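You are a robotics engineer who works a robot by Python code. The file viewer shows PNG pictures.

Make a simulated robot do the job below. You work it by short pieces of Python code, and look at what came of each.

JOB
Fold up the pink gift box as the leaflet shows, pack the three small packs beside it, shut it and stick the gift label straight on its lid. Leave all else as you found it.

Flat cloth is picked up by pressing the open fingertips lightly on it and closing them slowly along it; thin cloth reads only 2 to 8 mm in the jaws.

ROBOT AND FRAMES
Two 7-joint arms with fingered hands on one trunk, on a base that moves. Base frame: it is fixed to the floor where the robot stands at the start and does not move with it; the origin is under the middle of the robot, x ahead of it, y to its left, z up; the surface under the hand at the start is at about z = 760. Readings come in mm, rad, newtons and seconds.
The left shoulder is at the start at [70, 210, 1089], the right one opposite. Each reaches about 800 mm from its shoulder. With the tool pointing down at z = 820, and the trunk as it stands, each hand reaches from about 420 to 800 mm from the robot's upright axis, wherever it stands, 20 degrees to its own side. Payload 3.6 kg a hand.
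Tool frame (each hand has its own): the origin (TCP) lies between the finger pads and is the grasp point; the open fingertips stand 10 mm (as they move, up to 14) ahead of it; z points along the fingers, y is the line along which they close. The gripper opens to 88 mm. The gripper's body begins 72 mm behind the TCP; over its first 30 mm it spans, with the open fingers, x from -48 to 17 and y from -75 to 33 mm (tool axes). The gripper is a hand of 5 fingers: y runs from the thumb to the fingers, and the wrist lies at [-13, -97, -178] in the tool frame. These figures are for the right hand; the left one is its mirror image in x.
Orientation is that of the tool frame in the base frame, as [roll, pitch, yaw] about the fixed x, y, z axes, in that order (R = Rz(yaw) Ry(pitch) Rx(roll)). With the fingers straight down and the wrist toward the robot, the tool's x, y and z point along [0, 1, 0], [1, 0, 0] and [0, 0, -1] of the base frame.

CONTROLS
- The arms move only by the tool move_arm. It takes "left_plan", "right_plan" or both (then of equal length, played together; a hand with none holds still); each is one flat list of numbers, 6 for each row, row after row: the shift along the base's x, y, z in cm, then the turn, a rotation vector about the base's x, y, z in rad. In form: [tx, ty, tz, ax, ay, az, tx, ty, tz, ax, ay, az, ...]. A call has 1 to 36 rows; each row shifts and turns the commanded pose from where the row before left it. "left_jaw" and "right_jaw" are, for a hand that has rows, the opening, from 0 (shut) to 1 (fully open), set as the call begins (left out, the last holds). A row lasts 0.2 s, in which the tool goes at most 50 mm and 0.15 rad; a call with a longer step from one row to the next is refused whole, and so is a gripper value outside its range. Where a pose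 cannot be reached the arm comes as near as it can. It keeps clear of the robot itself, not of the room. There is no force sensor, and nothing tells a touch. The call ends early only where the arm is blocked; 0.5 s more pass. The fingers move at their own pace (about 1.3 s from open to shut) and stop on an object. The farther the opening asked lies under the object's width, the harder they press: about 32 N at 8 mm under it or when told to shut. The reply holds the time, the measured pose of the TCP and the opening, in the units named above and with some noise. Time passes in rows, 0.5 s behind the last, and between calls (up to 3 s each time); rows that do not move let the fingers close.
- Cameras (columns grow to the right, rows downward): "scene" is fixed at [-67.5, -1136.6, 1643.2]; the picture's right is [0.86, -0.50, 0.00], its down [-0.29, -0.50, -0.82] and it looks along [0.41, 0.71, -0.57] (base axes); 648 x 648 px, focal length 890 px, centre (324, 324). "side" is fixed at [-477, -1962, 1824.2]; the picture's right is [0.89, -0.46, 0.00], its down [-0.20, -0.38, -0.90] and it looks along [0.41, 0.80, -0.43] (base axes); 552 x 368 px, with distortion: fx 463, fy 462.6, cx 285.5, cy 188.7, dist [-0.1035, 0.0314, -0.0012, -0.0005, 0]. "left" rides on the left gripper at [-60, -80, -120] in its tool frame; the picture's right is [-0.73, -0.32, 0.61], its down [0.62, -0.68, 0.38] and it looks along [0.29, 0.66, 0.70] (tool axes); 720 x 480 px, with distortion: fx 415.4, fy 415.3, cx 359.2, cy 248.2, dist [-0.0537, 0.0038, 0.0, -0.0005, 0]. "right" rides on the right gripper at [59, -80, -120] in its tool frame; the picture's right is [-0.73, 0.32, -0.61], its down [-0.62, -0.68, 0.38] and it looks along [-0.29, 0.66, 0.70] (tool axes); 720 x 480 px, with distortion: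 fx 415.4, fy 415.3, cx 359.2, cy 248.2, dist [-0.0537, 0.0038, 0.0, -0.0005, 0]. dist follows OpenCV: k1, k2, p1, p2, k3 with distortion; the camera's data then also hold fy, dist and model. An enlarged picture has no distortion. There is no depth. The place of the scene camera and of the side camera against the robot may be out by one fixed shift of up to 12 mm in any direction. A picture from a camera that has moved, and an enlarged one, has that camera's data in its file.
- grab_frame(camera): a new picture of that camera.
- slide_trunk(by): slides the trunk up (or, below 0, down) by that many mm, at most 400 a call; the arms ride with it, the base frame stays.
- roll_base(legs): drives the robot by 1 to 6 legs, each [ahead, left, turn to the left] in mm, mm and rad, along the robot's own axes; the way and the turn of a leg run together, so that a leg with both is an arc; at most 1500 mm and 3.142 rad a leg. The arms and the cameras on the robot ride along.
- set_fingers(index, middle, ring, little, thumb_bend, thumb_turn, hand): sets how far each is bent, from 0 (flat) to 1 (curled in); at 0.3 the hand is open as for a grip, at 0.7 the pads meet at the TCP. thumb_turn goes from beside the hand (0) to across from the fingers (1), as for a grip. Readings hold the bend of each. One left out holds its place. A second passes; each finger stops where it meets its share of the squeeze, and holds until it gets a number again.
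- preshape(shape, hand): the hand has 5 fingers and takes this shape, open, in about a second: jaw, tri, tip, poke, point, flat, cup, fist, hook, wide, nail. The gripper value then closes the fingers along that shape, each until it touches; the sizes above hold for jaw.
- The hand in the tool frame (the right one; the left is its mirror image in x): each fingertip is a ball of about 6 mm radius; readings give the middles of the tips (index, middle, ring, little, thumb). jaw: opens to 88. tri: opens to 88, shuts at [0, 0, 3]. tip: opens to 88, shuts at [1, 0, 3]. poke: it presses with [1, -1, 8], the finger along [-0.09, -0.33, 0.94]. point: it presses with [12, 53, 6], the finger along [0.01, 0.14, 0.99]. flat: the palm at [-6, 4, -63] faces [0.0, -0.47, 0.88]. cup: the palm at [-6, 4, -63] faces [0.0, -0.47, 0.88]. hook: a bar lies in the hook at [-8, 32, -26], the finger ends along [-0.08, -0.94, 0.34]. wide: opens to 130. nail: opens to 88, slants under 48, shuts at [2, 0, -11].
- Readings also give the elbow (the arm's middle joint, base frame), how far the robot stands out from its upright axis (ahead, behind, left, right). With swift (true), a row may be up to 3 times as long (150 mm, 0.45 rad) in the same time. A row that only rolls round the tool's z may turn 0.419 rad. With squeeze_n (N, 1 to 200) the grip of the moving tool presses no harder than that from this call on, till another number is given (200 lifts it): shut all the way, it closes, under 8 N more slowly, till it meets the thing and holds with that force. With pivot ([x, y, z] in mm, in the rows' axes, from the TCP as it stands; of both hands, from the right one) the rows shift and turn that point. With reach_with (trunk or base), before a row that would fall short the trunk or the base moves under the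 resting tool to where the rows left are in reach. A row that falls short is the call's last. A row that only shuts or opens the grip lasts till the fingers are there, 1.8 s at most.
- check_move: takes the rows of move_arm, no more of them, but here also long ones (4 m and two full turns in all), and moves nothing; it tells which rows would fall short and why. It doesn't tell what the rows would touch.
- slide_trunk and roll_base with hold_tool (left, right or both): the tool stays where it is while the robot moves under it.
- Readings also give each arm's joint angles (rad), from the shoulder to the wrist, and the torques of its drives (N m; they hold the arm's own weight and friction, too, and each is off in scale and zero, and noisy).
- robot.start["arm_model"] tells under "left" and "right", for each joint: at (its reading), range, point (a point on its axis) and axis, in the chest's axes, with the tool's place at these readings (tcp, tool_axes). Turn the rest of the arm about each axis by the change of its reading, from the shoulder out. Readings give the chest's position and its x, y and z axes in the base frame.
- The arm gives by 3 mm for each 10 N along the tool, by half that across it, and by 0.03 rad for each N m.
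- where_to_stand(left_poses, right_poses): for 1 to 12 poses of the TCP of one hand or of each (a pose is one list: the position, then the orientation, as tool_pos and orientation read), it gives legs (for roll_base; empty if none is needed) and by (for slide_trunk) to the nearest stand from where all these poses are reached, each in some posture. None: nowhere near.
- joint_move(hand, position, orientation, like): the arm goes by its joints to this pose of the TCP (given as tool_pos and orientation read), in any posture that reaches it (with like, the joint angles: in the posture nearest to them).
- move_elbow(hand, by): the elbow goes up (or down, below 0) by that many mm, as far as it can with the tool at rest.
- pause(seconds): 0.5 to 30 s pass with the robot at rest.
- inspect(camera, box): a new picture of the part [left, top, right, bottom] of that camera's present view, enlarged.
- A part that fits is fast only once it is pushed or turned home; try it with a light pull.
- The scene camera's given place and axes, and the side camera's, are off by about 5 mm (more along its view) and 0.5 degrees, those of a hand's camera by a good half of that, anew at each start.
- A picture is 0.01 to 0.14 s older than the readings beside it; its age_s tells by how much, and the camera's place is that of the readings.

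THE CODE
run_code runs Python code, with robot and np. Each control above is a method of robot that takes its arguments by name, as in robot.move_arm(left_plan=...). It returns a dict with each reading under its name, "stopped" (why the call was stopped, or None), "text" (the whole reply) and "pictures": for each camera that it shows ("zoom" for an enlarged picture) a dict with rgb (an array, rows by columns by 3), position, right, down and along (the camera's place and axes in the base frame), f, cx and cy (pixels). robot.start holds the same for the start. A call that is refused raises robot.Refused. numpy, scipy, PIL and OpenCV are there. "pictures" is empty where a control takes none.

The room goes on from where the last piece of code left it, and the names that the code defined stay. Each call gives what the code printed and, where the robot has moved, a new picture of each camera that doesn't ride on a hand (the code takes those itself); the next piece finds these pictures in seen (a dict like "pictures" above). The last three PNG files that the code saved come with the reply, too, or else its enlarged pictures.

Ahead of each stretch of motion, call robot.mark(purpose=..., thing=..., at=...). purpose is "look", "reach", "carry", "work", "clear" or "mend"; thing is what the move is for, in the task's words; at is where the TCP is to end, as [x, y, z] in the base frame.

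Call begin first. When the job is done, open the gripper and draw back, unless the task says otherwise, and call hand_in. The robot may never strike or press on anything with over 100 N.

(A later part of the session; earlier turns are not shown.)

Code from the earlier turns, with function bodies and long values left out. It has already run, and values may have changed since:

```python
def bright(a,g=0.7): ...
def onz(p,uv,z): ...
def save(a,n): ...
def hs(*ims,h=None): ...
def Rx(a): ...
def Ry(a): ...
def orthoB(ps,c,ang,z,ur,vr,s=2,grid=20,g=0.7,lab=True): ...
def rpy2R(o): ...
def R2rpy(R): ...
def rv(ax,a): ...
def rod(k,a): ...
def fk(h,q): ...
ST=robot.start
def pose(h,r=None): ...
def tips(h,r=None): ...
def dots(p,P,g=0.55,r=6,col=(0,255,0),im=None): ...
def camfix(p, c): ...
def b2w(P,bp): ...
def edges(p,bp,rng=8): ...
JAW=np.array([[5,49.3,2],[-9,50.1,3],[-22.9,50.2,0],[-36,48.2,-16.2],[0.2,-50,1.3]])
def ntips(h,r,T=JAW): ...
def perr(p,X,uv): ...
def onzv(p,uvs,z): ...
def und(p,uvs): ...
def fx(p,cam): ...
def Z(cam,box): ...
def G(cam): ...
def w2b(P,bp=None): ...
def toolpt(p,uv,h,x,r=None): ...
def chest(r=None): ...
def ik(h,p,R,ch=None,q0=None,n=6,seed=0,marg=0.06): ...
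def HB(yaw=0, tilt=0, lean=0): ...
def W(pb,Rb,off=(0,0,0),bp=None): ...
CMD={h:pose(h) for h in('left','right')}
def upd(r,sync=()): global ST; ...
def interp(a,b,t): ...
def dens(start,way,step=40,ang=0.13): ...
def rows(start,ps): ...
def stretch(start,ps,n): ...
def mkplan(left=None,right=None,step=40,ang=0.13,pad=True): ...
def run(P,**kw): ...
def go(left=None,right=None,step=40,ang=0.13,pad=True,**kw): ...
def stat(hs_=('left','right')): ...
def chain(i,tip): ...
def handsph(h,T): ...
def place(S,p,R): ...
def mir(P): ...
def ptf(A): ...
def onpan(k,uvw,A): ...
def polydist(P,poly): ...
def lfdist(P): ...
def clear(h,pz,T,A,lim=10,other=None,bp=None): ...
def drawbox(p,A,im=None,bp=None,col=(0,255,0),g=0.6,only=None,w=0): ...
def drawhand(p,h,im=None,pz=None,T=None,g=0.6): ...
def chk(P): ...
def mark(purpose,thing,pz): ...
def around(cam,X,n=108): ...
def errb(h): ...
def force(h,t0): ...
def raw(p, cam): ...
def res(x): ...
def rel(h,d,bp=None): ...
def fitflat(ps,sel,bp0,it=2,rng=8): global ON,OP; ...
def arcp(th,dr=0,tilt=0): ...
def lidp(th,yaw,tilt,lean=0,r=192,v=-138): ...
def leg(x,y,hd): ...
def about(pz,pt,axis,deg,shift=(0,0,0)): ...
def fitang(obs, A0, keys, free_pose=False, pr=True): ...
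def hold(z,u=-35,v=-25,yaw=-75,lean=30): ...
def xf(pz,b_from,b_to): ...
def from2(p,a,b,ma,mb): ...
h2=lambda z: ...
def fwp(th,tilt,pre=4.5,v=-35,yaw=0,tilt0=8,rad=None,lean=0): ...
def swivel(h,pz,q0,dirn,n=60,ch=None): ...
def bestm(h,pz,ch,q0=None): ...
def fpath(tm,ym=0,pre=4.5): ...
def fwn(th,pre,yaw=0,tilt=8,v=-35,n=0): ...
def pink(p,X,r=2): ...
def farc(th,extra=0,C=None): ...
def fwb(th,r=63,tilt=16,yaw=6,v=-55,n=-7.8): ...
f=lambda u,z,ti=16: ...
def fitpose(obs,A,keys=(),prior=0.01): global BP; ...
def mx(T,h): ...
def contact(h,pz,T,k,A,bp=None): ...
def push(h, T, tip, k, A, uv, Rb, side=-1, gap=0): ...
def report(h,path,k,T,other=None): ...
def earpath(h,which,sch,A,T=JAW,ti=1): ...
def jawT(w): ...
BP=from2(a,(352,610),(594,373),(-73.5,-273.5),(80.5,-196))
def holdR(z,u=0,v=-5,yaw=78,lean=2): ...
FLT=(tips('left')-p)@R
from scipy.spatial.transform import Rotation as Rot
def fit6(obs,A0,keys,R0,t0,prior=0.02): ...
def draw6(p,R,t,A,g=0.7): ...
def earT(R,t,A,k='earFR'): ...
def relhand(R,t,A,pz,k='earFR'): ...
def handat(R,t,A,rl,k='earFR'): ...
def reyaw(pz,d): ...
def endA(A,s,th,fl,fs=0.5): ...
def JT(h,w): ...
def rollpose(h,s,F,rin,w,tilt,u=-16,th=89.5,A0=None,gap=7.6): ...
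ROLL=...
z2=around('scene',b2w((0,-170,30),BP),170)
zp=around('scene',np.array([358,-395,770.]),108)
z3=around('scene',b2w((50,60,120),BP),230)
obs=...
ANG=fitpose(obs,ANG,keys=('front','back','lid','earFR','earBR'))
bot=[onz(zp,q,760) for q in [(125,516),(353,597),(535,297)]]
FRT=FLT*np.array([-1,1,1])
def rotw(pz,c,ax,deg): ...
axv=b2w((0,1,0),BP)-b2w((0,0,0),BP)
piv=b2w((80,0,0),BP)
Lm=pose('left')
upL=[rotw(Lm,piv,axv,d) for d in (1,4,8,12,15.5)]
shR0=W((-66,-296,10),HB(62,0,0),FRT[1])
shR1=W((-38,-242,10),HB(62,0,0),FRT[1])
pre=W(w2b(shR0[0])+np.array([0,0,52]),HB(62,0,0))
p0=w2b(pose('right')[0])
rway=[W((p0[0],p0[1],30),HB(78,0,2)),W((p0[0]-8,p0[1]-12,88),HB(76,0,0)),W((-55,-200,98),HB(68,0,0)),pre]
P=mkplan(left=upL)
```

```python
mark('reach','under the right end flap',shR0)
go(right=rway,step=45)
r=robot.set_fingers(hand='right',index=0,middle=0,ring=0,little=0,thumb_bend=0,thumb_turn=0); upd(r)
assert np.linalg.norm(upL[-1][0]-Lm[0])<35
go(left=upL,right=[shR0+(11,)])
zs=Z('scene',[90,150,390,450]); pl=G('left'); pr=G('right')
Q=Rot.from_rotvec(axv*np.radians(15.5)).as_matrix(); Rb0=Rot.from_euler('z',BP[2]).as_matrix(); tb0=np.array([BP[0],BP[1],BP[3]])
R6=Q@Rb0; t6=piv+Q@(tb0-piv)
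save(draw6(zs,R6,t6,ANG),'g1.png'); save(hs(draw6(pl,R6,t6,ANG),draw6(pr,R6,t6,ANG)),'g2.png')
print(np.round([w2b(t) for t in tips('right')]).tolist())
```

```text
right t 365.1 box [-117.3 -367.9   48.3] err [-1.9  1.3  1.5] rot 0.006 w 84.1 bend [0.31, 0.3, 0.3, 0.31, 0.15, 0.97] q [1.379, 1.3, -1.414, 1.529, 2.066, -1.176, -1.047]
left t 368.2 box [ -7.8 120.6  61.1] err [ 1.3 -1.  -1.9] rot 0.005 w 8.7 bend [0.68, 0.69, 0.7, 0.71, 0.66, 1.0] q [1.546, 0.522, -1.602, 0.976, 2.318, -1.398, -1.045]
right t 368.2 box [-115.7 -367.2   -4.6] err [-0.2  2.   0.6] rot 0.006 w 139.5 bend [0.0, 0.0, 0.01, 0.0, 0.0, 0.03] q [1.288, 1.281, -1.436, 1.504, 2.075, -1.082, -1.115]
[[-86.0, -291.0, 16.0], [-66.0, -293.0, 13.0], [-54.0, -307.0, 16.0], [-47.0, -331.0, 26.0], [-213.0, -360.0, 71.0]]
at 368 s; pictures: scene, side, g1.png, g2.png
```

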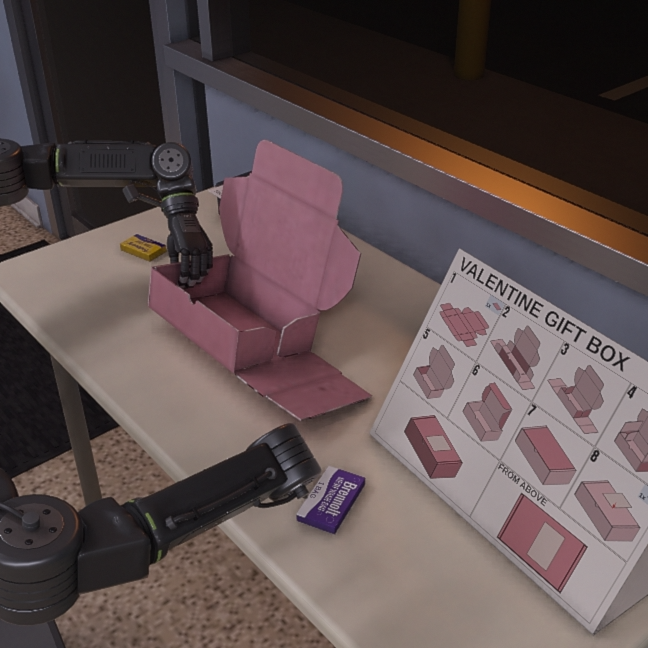

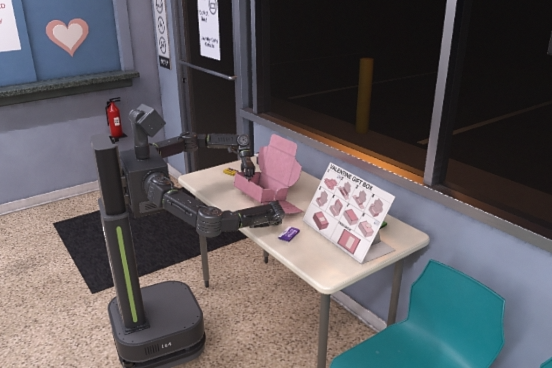

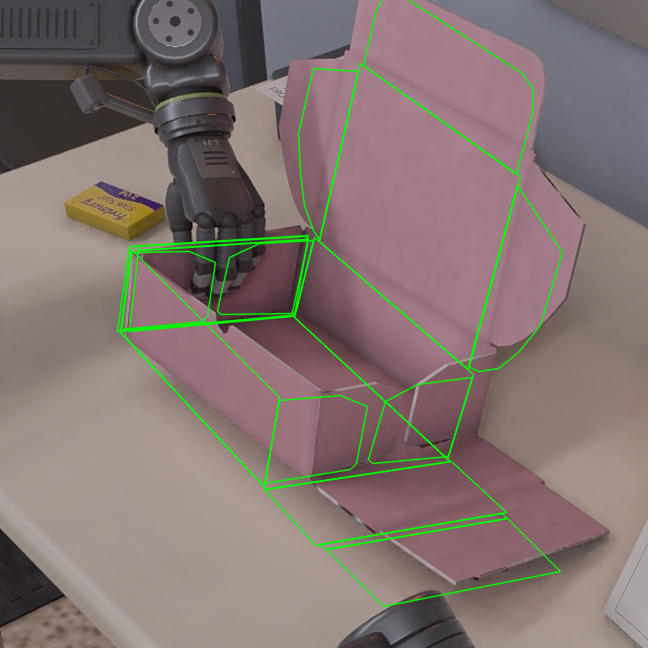

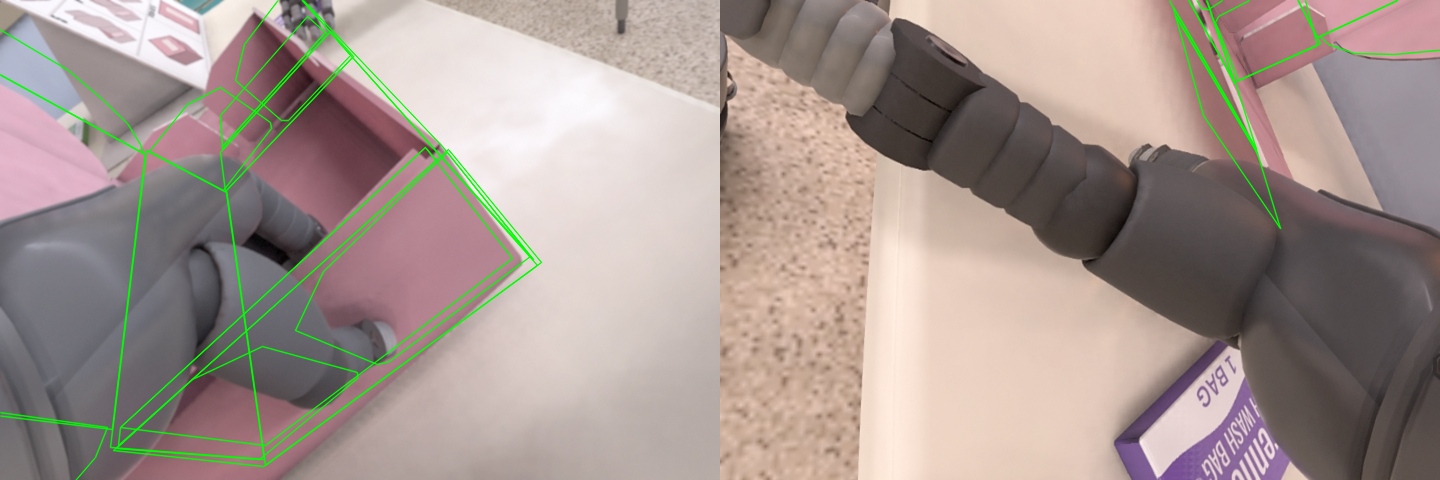

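```python
obs=[(zs,'flapL',(278,175.5),(292,60)),(zs,'flapR',(278,-175.5),(583,224)),(zs,'back',(152,-119.5),(495,349)),(zs,'inR',(73.5,-273.5),(608,532)),(zs,'inR',(-73.5,-273.5),(455,583)),(zs,'outR',(80.5,-196),(548,483)),(zs,'outR',(-80.5,-196),(380,534)),
(zs,'earBR',(134,-195),(418,386)),(zs,'earBR',(146,-170),(446,365)),(zs,'front',(-152,119.5),(131,251)),(zs,'front',(-79,119.5),(129,335)),(zs,'front',(-152,-119.5),(320,392)),(zs,'front',(-79,-119.5),(312,476)),(zs,'earFR',(-146,-170),(374,383)),
(pl,'front',(-152,-119.5),(255,10)),(pl,'front',(-152,119.5),(441,146)),(pl,'outL',(-80.5,122.5),(521,262))]
R6,t6,A6=fit6(obs,ANG,['back','lid','earFR','earBR','outR'],R6,t6)
save(draw6(zs,R6,t6,A6),'g1.png'); save(hs(draw6(pl,R6,t6,A6),draw6(pr,R6,t6,A6)),'g2.png')
for k,uv in [('inR',(73.5,-273.5)),('inR',(-73.5,-273.5)),('base',(79,122)),('base',(-79,122)),('base',(79,-122)),('base',(-79,-122))]:
    print(k,uv,np.round(R6@onpan(k,(*uv,0),A6)+t6))
print(np.round(tips('right')))
```

```text
[-0.6 -1.8  0.6 -0.3  0.2  0.2  0.4 -0.  -0.6  1.2 -3.8 -2.1 -4.2 -1.4  0.  -0.4 -0.1  0.6  3.8  2.7  0.1  2.6  0.9 -0.9 -1.9  3.1  0.4 -0.6 -1.8  1.4 -2.3
 -0.   0.8 -1.1]
t [398.    3.9 779.6] rpy [ 0.6 13.3 10.6] {'back': 86.0, 'lid': 1.0, 'earFR': 92.9, 'earBR': 87.2, 'outR': 0.7}
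inR (73.5, -273.5) [ 519. -252.  763.]
inR (-73.5, -273.5) [ 378. -278.  797.]
base (79, 122) [452. 138. 764.]
base (-79, 122) [300. 110. 800.]
base (79, -122) [ 496. -102.  762.]
base (-79, -122) [ 345. -130.  798.]
[[ 308. -296.  776.]
 [ 328. -297.  772.]
 [ 341. -311.  776.]
 [ 349. -335.  786.]
 [ 185. -373.  831.]]
at 368 s; pictures: g1.png, g2.png
```

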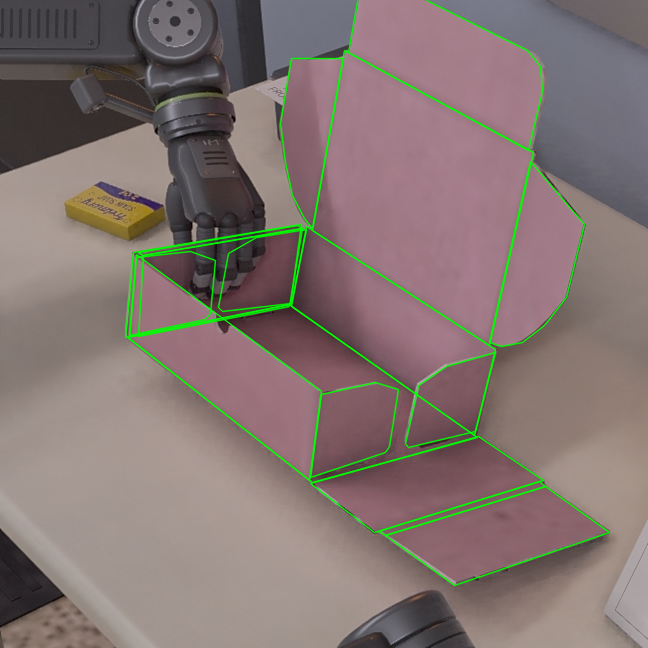

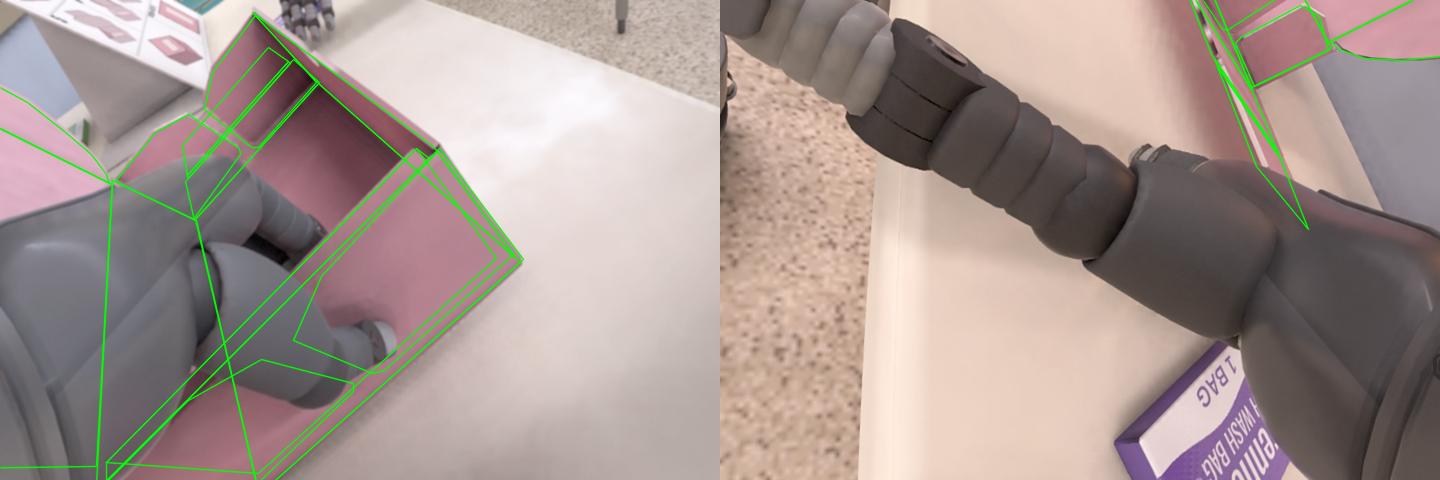

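```python
ce=R6@np.array([79,0,0])+t6; yw=np.radians(10.6)
BP[:]=[ce[0]-79*np.cos(yw),ce[1]-79*np.sin(yw),yw,759.945]; print(BP)
ANG.update({k:A6[k] for k in ('back','lid','earFR','earBR')})
print(np.round([w2b(t) for t in tips('right')]).tolist())
shR=[W((-78,-296,9),HB(58,0,0),FRT[1])+(25,),W((-58,-275,8),HB(60,0,0),FRT[1])+(20,),W((-40,-244,8),HB(62,0,0),FRT[1])+(20,)]
def planR():
    sch=[(14,16,-38,239,64,0),(22,23,-36,238,66,0),(32,28,-33,238,69,0),(44,28,-29,239,73,0),(56,26,-25,239,78,0),(68,24,-22,239,83,2),(82,22,-19,239,88,5)]
    out=[push('right',FRT,FRT[1],'inR',endA(ANG,'R',th,fl),(u,-v),HB(yw_,tl,0)) for th,fl,u,v,yw_,tl in sch]
    pjR=push('right',JAW,JAW[1],'inR',endA(ANG,'R',86,22),(-16,-239),HB(90,30,0))
    return out,pjR
raiseR,pjR=planR()
rpR=[rollpose('right','R',*x,A0=ANG)[0] for x in ROLL]
for q in shR+raiseR+[pjR]+rpR[::3]: print(np.round(w2b(q[0])),bestm('right',q[:2],None))
P=mkplan(right=shR+raiseR+[pjR]+rpR); print(len(P['right']),chk(P))
```

```text
[395.867   3.515   0.185 759.945]
[[-142.0, -279.0, 16.0], [-122.0, -283.0, 13.0], [-112.0, -299.0, 16.0], [-109.0, -324.0, 26.0], [-277.0, -331.0, 71.0]]
[-132. -366.   -6.] (np.float64(0.37), 6, 1016)
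[-110. -346.   -7.] (np.float64(0.38), 3, 1025)
[ -89. -317.   -7.] (np.float64(0.39), 6, 1023)
[ -85. -315.    9.] (np.float64(0.32), 6, 1022)
[ -80. -305.   35.] (np.float64(0.29), 6, 1040)
[ -73. -293.   56.] (np.float64(0.23), 6, 1051)
[ -64. -278.   75.] (np.float64(0.17), 6, 1062)
[ -52. -262.   88.] (np.float64(0.08), 6, 1067)
[ -42. -243.   94.] (np.float64(-0.01), 6, 1063)
[ -31. -217.   95.] (np.float64(-0.12), 6, 1048)
[ -25. -168.   96.] far
[ -25. -154.   96.] far
[ -25. -105.   71.] (np.float64(-0.11), 6, 981)
[ -25. -107.   47.] (np.float64(0.06), 6, 1015)
[ -25. -119.   34.] (np.float64(0.17), 6, 1034)
right hand would fall short: row 14, 15, 16, 17, 18 (row 14: joint 5, 6 at its end (1 is at the shoulder); short by 18.0 mm and 0.07 rad; another posture of the arm reaches the last pose; with reach_with the robot looks for a place from which the rows are in reach)
28 False
at 368 s; pictures: scene, side
```

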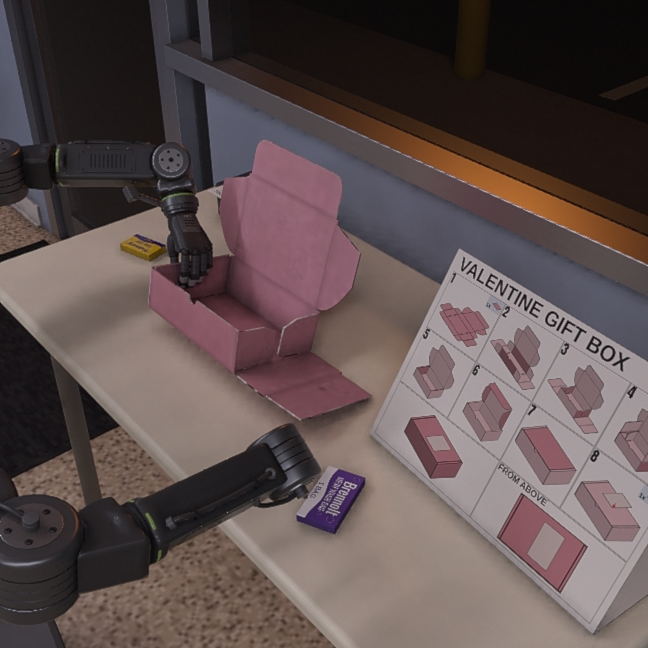

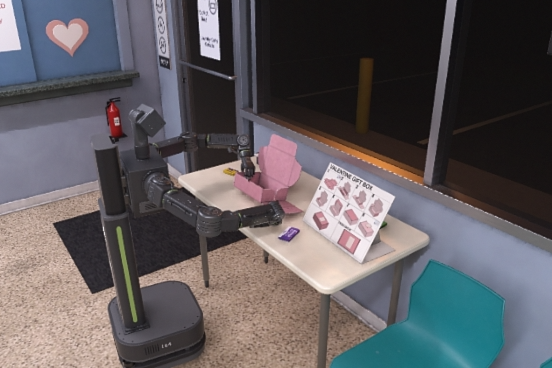

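```python
L0=CMD['left']; c=L0[0].copy()
turn=[rotw(L0,c,(0,0,1),-d) for d in (3,6.5,10,13)]
Q=Rot.from_euler('z',-13,degrees=True).as_matrix(); R7=Q@R6; t7=c+Q@(t6-c)
print(np.round(R7@onpan('inR',(-73.5,-273.5,0),A6)+t7),np.round(R7@onpan('inR',(73.5,-273.5,0),A6)+t7))
P=mkplan(left=turn)
if chk(P):
    mark('work','turn the gift box square',turn[-1]); run(P)
zs=Z('scene',[90,150,390,450]); pl=G('left'); pr=G('right')
save(draw6(zs,R7,t7,A6),'g1.png'); save(hs(draw6(pl,R7,t7,A6),draw6(pr,R7,t7,A6)),'g2.png')
```

```text
[ 288. -272.  797.] [ 431. -278.  763.]
every row is in reach
left t 370.4 box [-15.3 120.1  59.8] err [-1.7 -0.7 -3.2] rot 0.078 w 7.7 bend [0.67, 0.7, 0.71, 0.7, 0.66, 1.0] q [1.787, 0.382, -2.203, 0.878, 2.848, -1.395, -1.381]
at 370 s; pictures: scene, side, g1.png, g2.png
```

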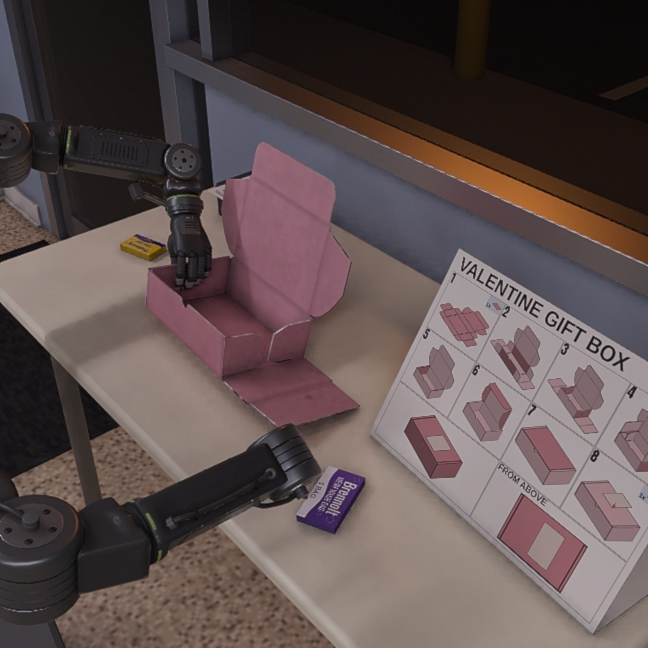

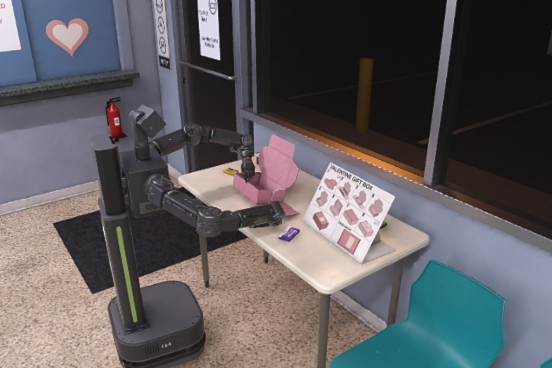

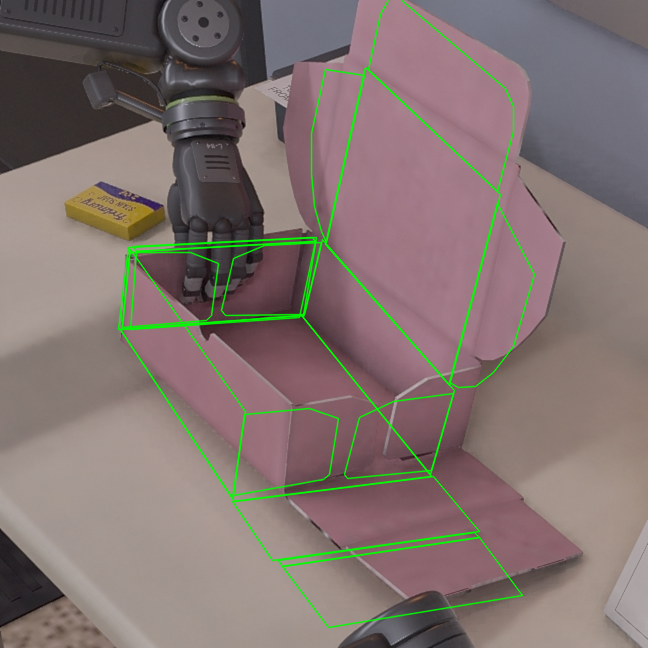

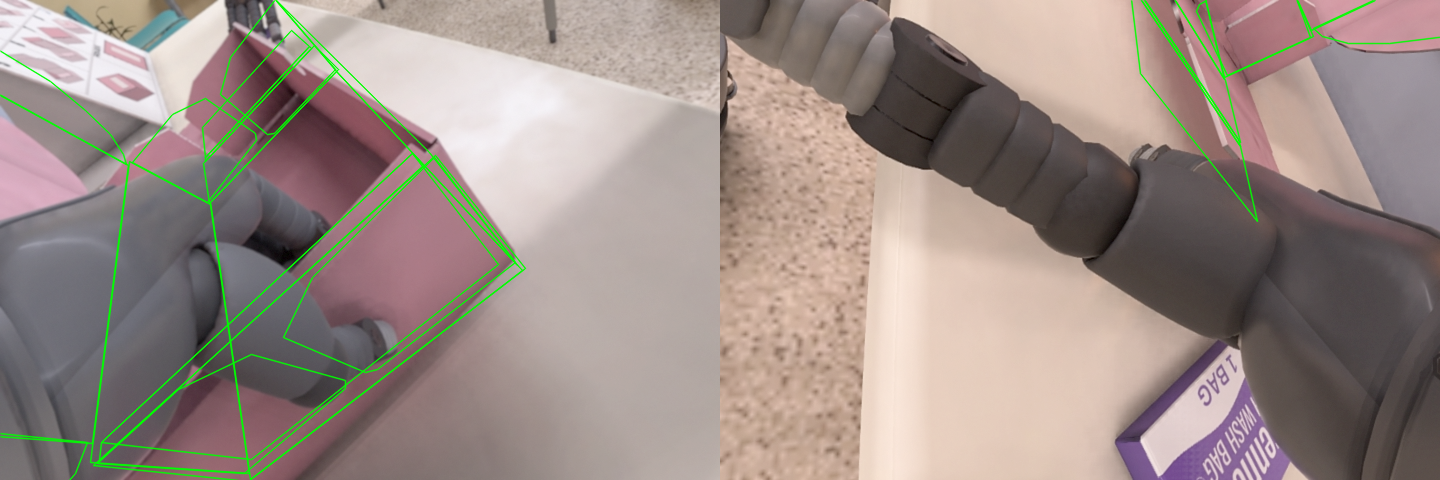

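```python
obs=[(zs,'flapL',(278,175.5),(294,62)),(zs,'flapR',(278,-175.5),(563,241)),(zs,'back',(152,-119.5),(479,361)),(zs,'inR',(73.5,-273.5),(582,554)),(zs,'outR',(80.5,-196),(524,499)),(zs,'outR',(-80.5,-196),(347,549)),
(zs,'earBR',(134,-195),(396,399)),(zs,'earBR',(146,-170),(429,378)),(zs,'front',(-152,119.5),(127,256)),(zs,'front',(-79,119.5),(123,339)),(zs,'front',(-152,-119.5),(291,405)),(zs,'front',(-79,-119.5),(285,491)),(zs,'earFR',(-146,-170),(350,397)),
(pl,'front',(-152,-119.5),(235,25)),(pl,'front',(-152,119.5),(438,139)),(pl,'outL',(-80.5,122.5),(517,258))]
R6,t6,A6=fit6(obs,ANG,['back','lid','earFR','earBR','outR'],R6,t6)
for k,uv in [('inR',(73.5,-273.5)),('inR',(-73.5,-273.5)),('base',(79,122)),('base',(-79,122)),('base',(79,-122)),('base',(-79,-122))]:
    print(k,uv,np.round(R6@onpan(k,(*uv,0),A6)+t6))
save(hs(draw6(pl,R6,t6,A6),draw6(pr,R6,t6,A6)),'g2.png')
print(ST['chest position'],ST['chest axes'],ST['robot x, y, heading'],ST['stands out'],ST['trunk travel left (down, up)'])
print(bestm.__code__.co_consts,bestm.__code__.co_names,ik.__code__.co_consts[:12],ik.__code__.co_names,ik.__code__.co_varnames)
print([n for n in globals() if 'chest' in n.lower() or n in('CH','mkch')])
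```

```text
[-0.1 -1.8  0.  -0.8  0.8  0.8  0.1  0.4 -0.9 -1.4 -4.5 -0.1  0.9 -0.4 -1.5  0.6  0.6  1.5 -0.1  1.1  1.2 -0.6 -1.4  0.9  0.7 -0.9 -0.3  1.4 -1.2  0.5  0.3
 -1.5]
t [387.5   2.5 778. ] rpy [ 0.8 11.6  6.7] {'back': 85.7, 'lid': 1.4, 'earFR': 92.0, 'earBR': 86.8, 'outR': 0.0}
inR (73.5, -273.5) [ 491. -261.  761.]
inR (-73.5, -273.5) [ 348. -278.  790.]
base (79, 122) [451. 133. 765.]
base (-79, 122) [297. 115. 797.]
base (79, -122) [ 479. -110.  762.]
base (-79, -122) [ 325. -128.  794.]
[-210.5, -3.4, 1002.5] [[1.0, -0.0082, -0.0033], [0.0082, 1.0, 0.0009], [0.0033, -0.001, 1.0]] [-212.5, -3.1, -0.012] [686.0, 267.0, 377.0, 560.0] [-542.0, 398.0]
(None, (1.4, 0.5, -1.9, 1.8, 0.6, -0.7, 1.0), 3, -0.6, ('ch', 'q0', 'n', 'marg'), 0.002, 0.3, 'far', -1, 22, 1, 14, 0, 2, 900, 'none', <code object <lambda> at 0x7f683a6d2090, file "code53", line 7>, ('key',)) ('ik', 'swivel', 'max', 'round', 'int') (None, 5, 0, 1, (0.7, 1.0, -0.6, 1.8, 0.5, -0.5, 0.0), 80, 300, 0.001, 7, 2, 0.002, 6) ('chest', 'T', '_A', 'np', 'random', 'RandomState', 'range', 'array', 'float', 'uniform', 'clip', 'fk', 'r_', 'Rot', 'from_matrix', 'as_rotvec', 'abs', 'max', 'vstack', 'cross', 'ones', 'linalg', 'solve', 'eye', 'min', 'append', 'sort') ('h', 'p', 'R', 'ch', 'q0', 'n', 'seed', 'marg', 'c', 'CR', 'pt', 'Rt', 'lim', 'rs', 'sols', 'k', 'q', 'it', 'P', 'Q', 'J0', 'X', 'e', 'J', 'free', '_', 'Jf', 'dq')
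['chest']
at 370 s; pictures: g2.png
```

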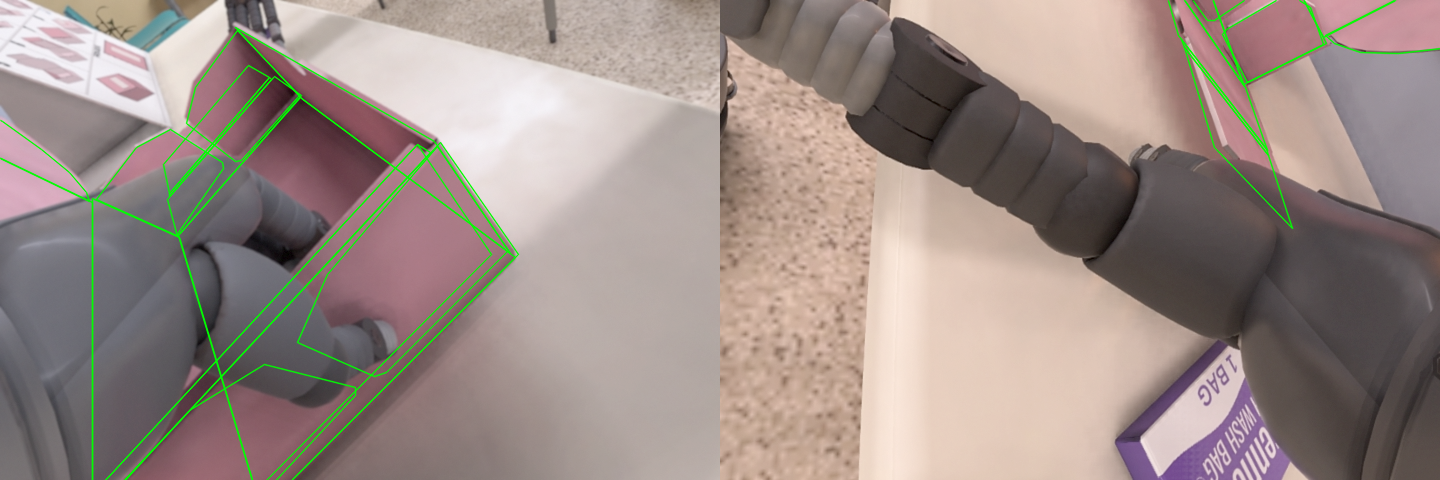

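```python
ce=R6@np.array([79,0,0])+t6; yw=np.radians(6.7)
BP[:]=[ce[0]-79*np.cos(yw),ce[1]-79*np.sin(yw),yw,759.945]; print(BP)
ANG.update({k:A6[k] for k in ('back','lid','earFR','earBR')})
print(chest())
def chat(x,y,hd,z=1003):
    return (np.array([x+2,y,z]),Rot.from_euler('z',hd).as_matrix())
raiseR,pjR=planR(); rpR=[rollpose('right','R',*x,A0=ANG)[0] for x in ROLL]
lp=[hold(0,-3,42,yw_,2) for yw_ in (-78,-50)]
for st in [(-212,-3,-0.012,1003),(-212,-3,-0.012,1060),(-212,-3,-0.012,950),(-200,-60,0.0,1003),(-200,-60,0.1,1003),(-190,-110,0.12,1003),(-170,-110,0.0,1003),(-170,-3,0,1003),(-200,-160,0.0,1003)]:
    ch=chat(*st); f=lambda b: b if isinstance(b,str) else float(b[0])
    print(st,[f(bestm('right',q,ch)) for q in (raiseR[-1],pjR,rpR[3],rpR[-1])],[f(bestm('left',q,ch)) for q in lp])
```

```text
[385.899   2.33    0.117 759.945]
(array([-210.5,   -3.4, 1002.5]), array([[ 1.   ,  0.008,  0.003],
       [-0.008,  1.   , -0.001],
       [-0.003,  0.001,  1.   ]]))
(-212, -3, -0.012, 1003) [0.08, -0.01, 0.14, 0.28] [0.68, 0.68]
(-212, -3, -0.012, 1060) [0.18, -0.01, 0.11, 0.13] [0.71, 0.73]
(-212, -3, -0.012, 950) [0.0, -0.04, 0.13, 0.22] [0.62, 0.65]
(-200, -60, 0.0, 1003) [0.21, 0.19, 0.31, 0.38] [0.66, 0.68]
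(-200, -60, 0.1, 1003) [0.24, 0.25, 0.37, 0.42] [0.63, 0.69]
(-190, -110, 0.12, 1003) [0.33, 0.39, 0.51, 0.47] [0.62, 0.69]
(-170, -110, 0.0, 1003) [0.33, 0.4, 0.51, 0.47] [0.64, 0.7]
(-170, -3, 0, 1003) [0.2, 0.16, 0.3, 0.39] [0.7, 0.66]
(-200, -160, 0.0, 1003) [0.32, 0.37, 0.46, 0.4] [0.58, 0.71]
at 370 s; pictures: none, as the robot has not moved
```

```python
print(np.round([w2b(t) for t in tips('right')]).tolist())
shR=[W((-70,-280,7.5),HB(60,0,0),FRT[1])+(18,),W((-54,-262,7.5),HB(61,0,0),FRT[1])+(18,),W((-39,-243,7.5),HB(62,0,0),FRT[1])+(18,)]
axv=b2w((0,1,0),BP)-b2w((0,0,0),BP); piv=b2w((80,0,0),BP)
Lm=pose('left'); dn=[rotw(Lm,piv,axv,-d) for d in (4,8,11,12.6)]
print([np.round(w2b(q[0])) for q in dn])
assert np.linalg.norm(dn[-1][0]-Lm[0])<35
mark('reach','under the right end flap',shR[-1][:2]); go(right=shR)
mark('work','lay the gift box flat',dn[-1]); go(left=dn)
A=endA(ANG,'R',9,9)
zs=Z('scene',[120,220,390,490]); pl=G('left'); pr=G('right')
save(drawbox(zs,A),'g1.png'); save(hs(drawbox(pl,A),drawbox(pr,A)),'g2.png')
```

```text
[[-113.0, -289.0, 16.0], [-93.0, -292.0, 12.0], [-82.0, -307.0, 15.0], [-77.0, -331.0, 25.0], [-244.0, -351.0, 71.0]]
[array([-17., 119.,  53.]), array([-21., 119.,  46.]), array([-23., 119.,  41.]), array([-24., 119.,  38.])]
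right t 373.1 box [ -87.8 -314.9   -7.8] err [ 0.6  1.2 -0.1] rot 0.007 w 139.5 bend [0.0, 0.0, 0.01, 0.0, 0.0, 0.03] q [1.342, 1.066, -1.457, 1.36, 2.049, -1.1, -1.082]
left t 374.6 box [-25.5 118.9  36.9] err [-1.3  0.1 -1.1] rot 0.077 w 7.9 bend [0.68, 0.69, 0.7, 0.7, 0.66, 1.0] q [1.827, 0.597, -2.117, 1.316, 2.583, -0.983, -1.271]
at 375 s; pictures: scene, side, g1.png, g2.png
```

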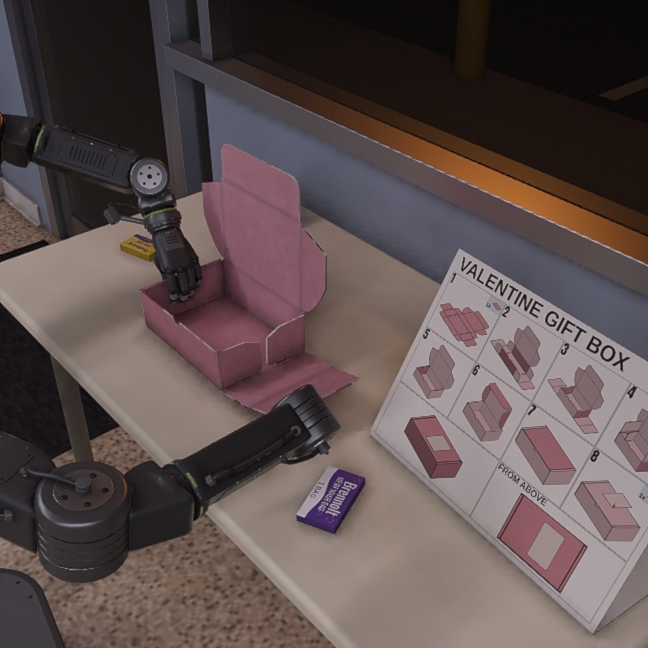

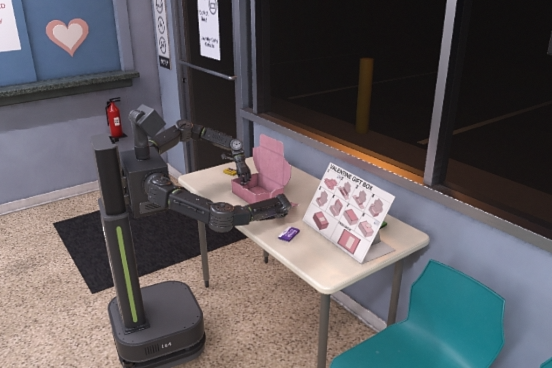

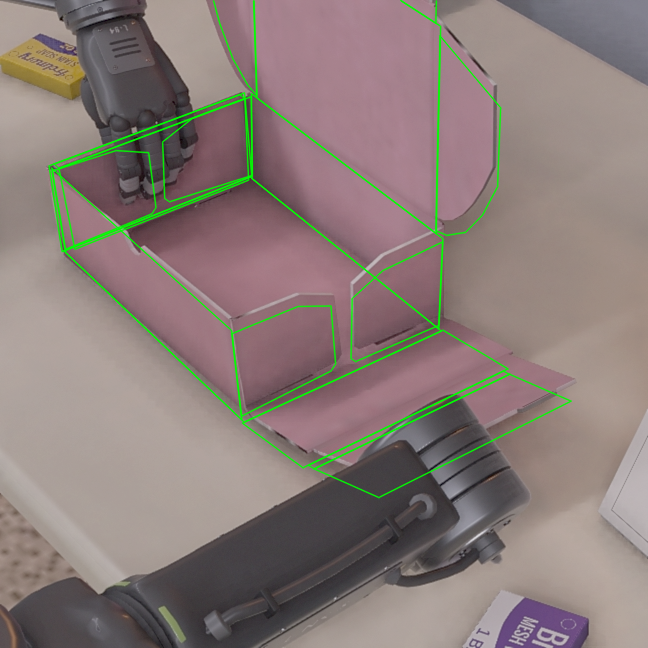

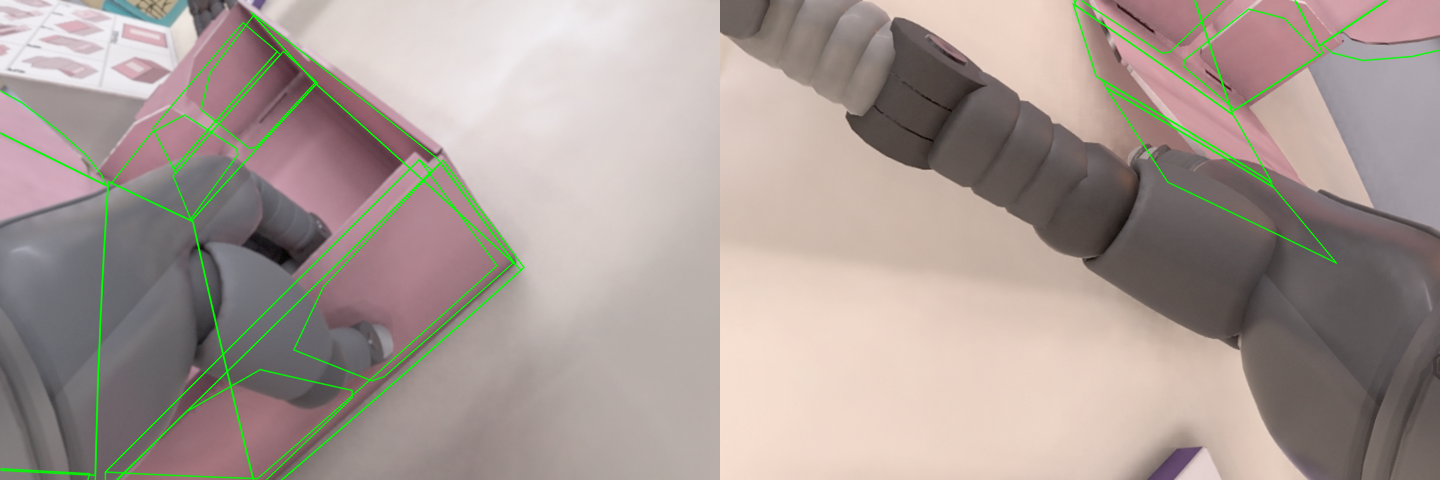

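```python
upd(ST,sync=('left',))
mark('clear','left end wall of the gift box',pose('left'))
r=robot.move_arm(left_plan=[0]*6,left_jaw=0.6); upd(r); stat(('left',))
zs=around('scene',b2w((0,100,35),BP),110); pl=G('left')
save(hs(bright(zs['rgb'],0.55),bright(pl['rgb'],0.8),h=600),'g1.png')
```

```text
left t 376.6 box [-26.1 117.6  35.3] err [-0.5 -1.2 -1.6] rot 0.007 w 52.0 bend [0.46, 0.46, 0.46, 0.46, 0.47, 1.0] q [1.824, 0.592, -2.119, 1.311, 2.583, -0.986, -1.271]
at 377 s; pictures: scene, side, g1.png
```

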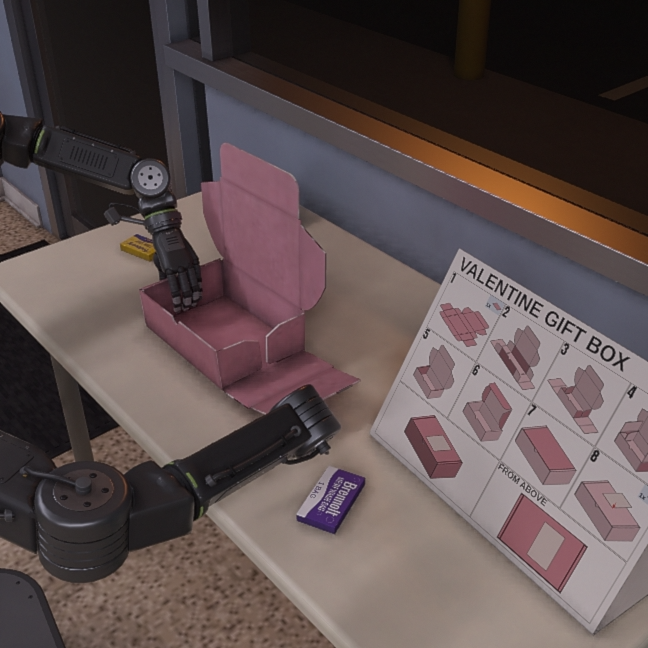

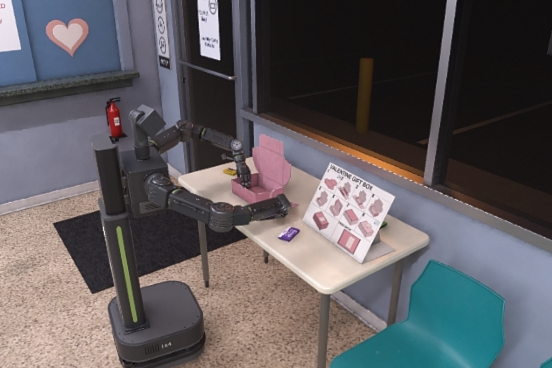

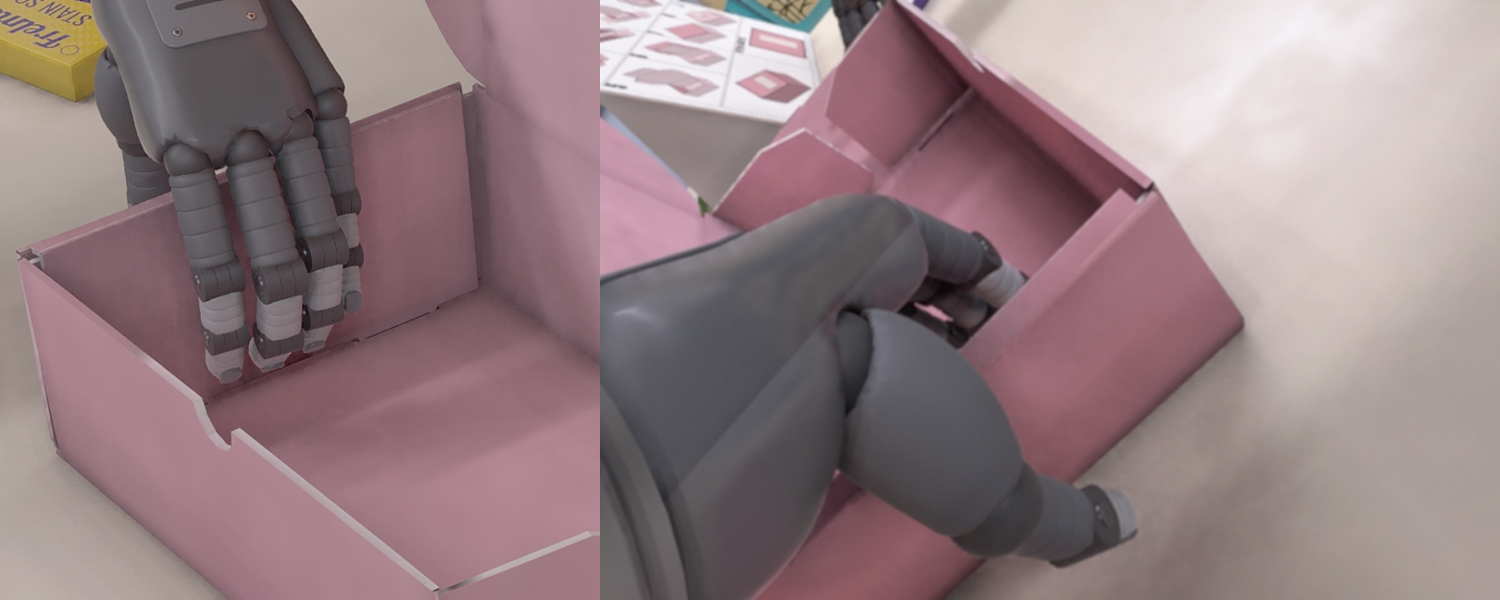

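```python
p0=w2b(pose('left')[0])
up=[W((p0[0],p0[1]+2,70),HB(-92,1,0)),W((-14,138,102),HB(-74,0,0))]
go(left=up,step=36)
mark('reach','base of the gift box, to hold it',hold(0,-3,42,-74,2))
print(leg(-192,-100,-0.012))
r=robot.roll_base(legs=[leg(-192,-100,-0.012)],hold_tool='right'); upd(r,sync=('left','right')); print(r['stopped'],ST['robot x, y, heading']); stat()
A=endA(ANG,'R',9,9)
zs=Z('scene',[120,220,390,490]); pl=G('left'); pr=G('right')
save(drawbox(zs,A),'g1.png'); save(hs(drawbox(pl,A),drawbox(pr,A)),'g2.png')
```

```text
left t 378.1 box [-14.6 136.6 101.4] err [-0.6 -1.4 -0.6] rot 0.003 w 52.0 bend [0.46, 0.46, 0.46, 0.46, 0.47, 1.0] q [1.988, 0.738, -2.091, 1.534, 2.286, -0.813, -0.675]
[21.8, -96.6, 0.0]
None [-193.4, -100.2, -0.009]
left t 380.8 box [ -5.1  40.1 101. ] err [0. 0. 0.] rot 0.0 w 52.0 bend [0.46, 0.46, 0.46, 0.46, 0.47, 1.0] q [1.988, 0.738, -2.091, 1.534, 2.286, -0.815, -0.677]
right t 380.8 box [ -88.3 -314.8   -7.4] err [0. 0. 0.] rot 0.0 w 139.5 bend [0.0, 0.0, 0.0, 0.0, 0.0, 0.03] q [1.335, 1.019, -1.482, 1.635, 1.868, -0.949, -0.749]
at 381 s; pictures: scene, side, g1.png, g2.png
```

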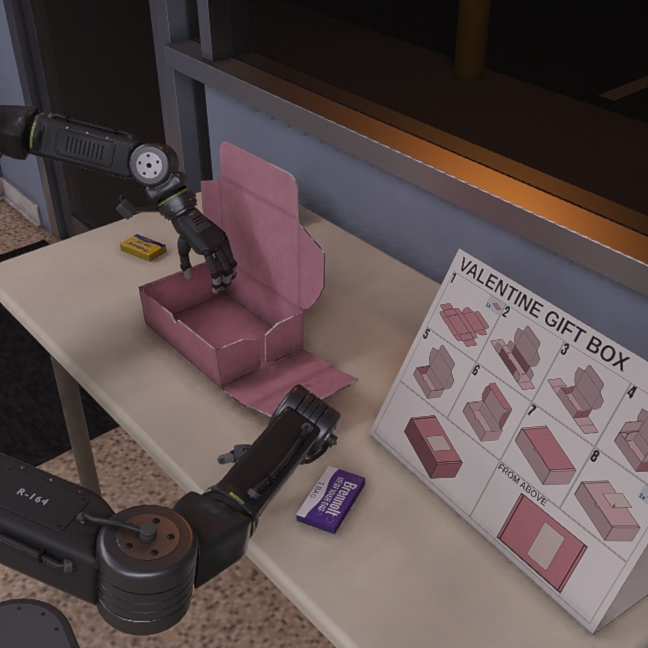

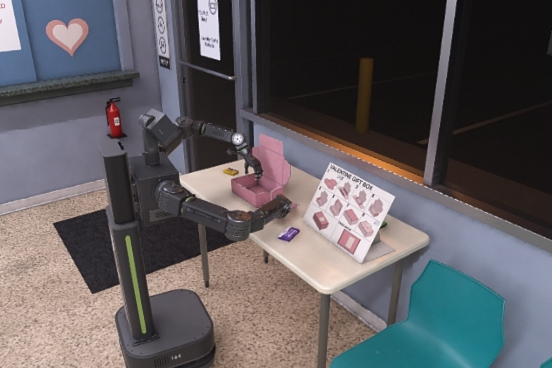

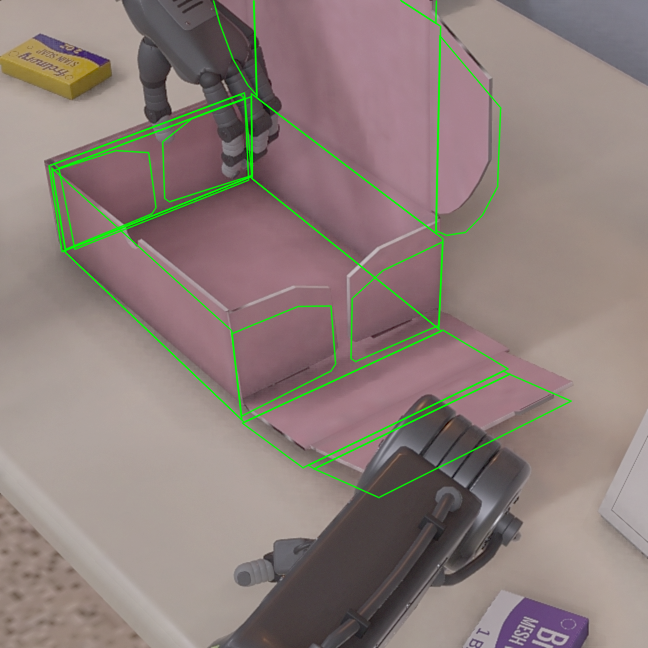

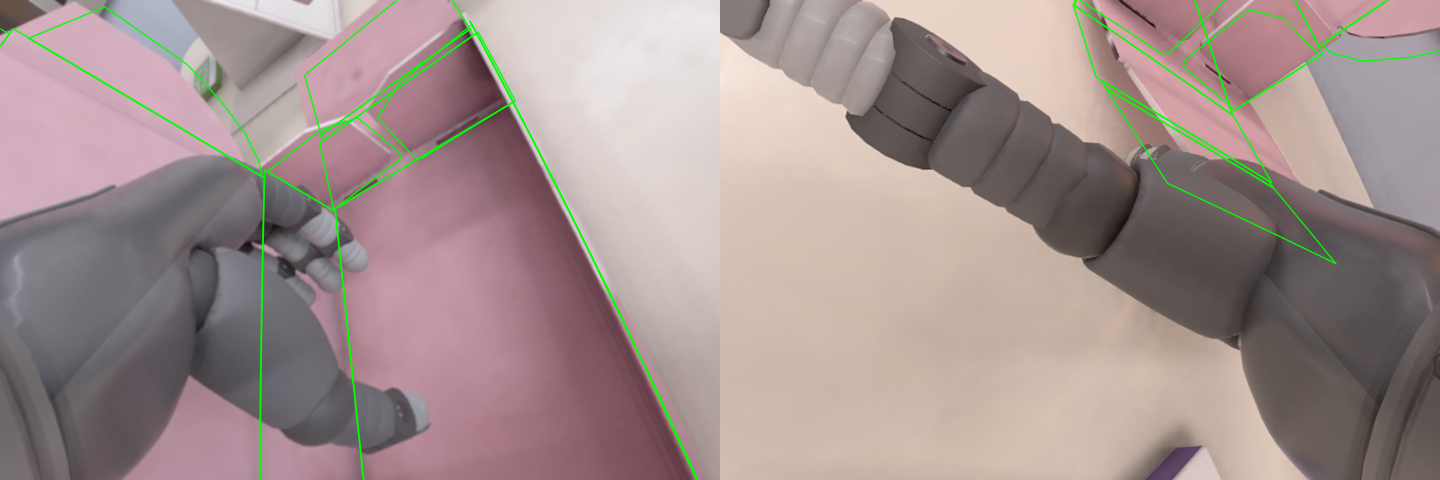

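```python
gL1=Z('left',[130,0,310,120]); save(bright(gL1['rgb'],0.9),'g3.png')
print(np.round(w2b(hold(0,-4,42,-74,2)[0]),1))
go(left=[hold(45,-4,42,-74,2),hold(8,-4,42,-74,2)+(20,),hold(-7.5,-4,42,-74,2)+(7,)],left_jaw=1.0,step=25)
A=endA(ANG,'R',10,11)
zs=Z('scene',[120,220,390,490]); pl=G('left'); pr=G('right')
save(drawbox(zs,A),'g1.png'); save(hs(drawbox(pl,A),drawbox(pr,A)),'g2.png')
```

```text
[-1.7 42.7 10.3]
left t 382.7 box [-1.  42.2  9.8] err [ 0.7 -0.5  7. ] rot 0.022 w 80.2 bend [0.31, 0.3, 0.3, 0.3, 0.34, 0.97] q [1.81, 0.74, -2.122, 1.538, 2.206, -0.607, -0.749]
at 383 s; pictures: scene, side, g3.png, g1.png, g2.png
```

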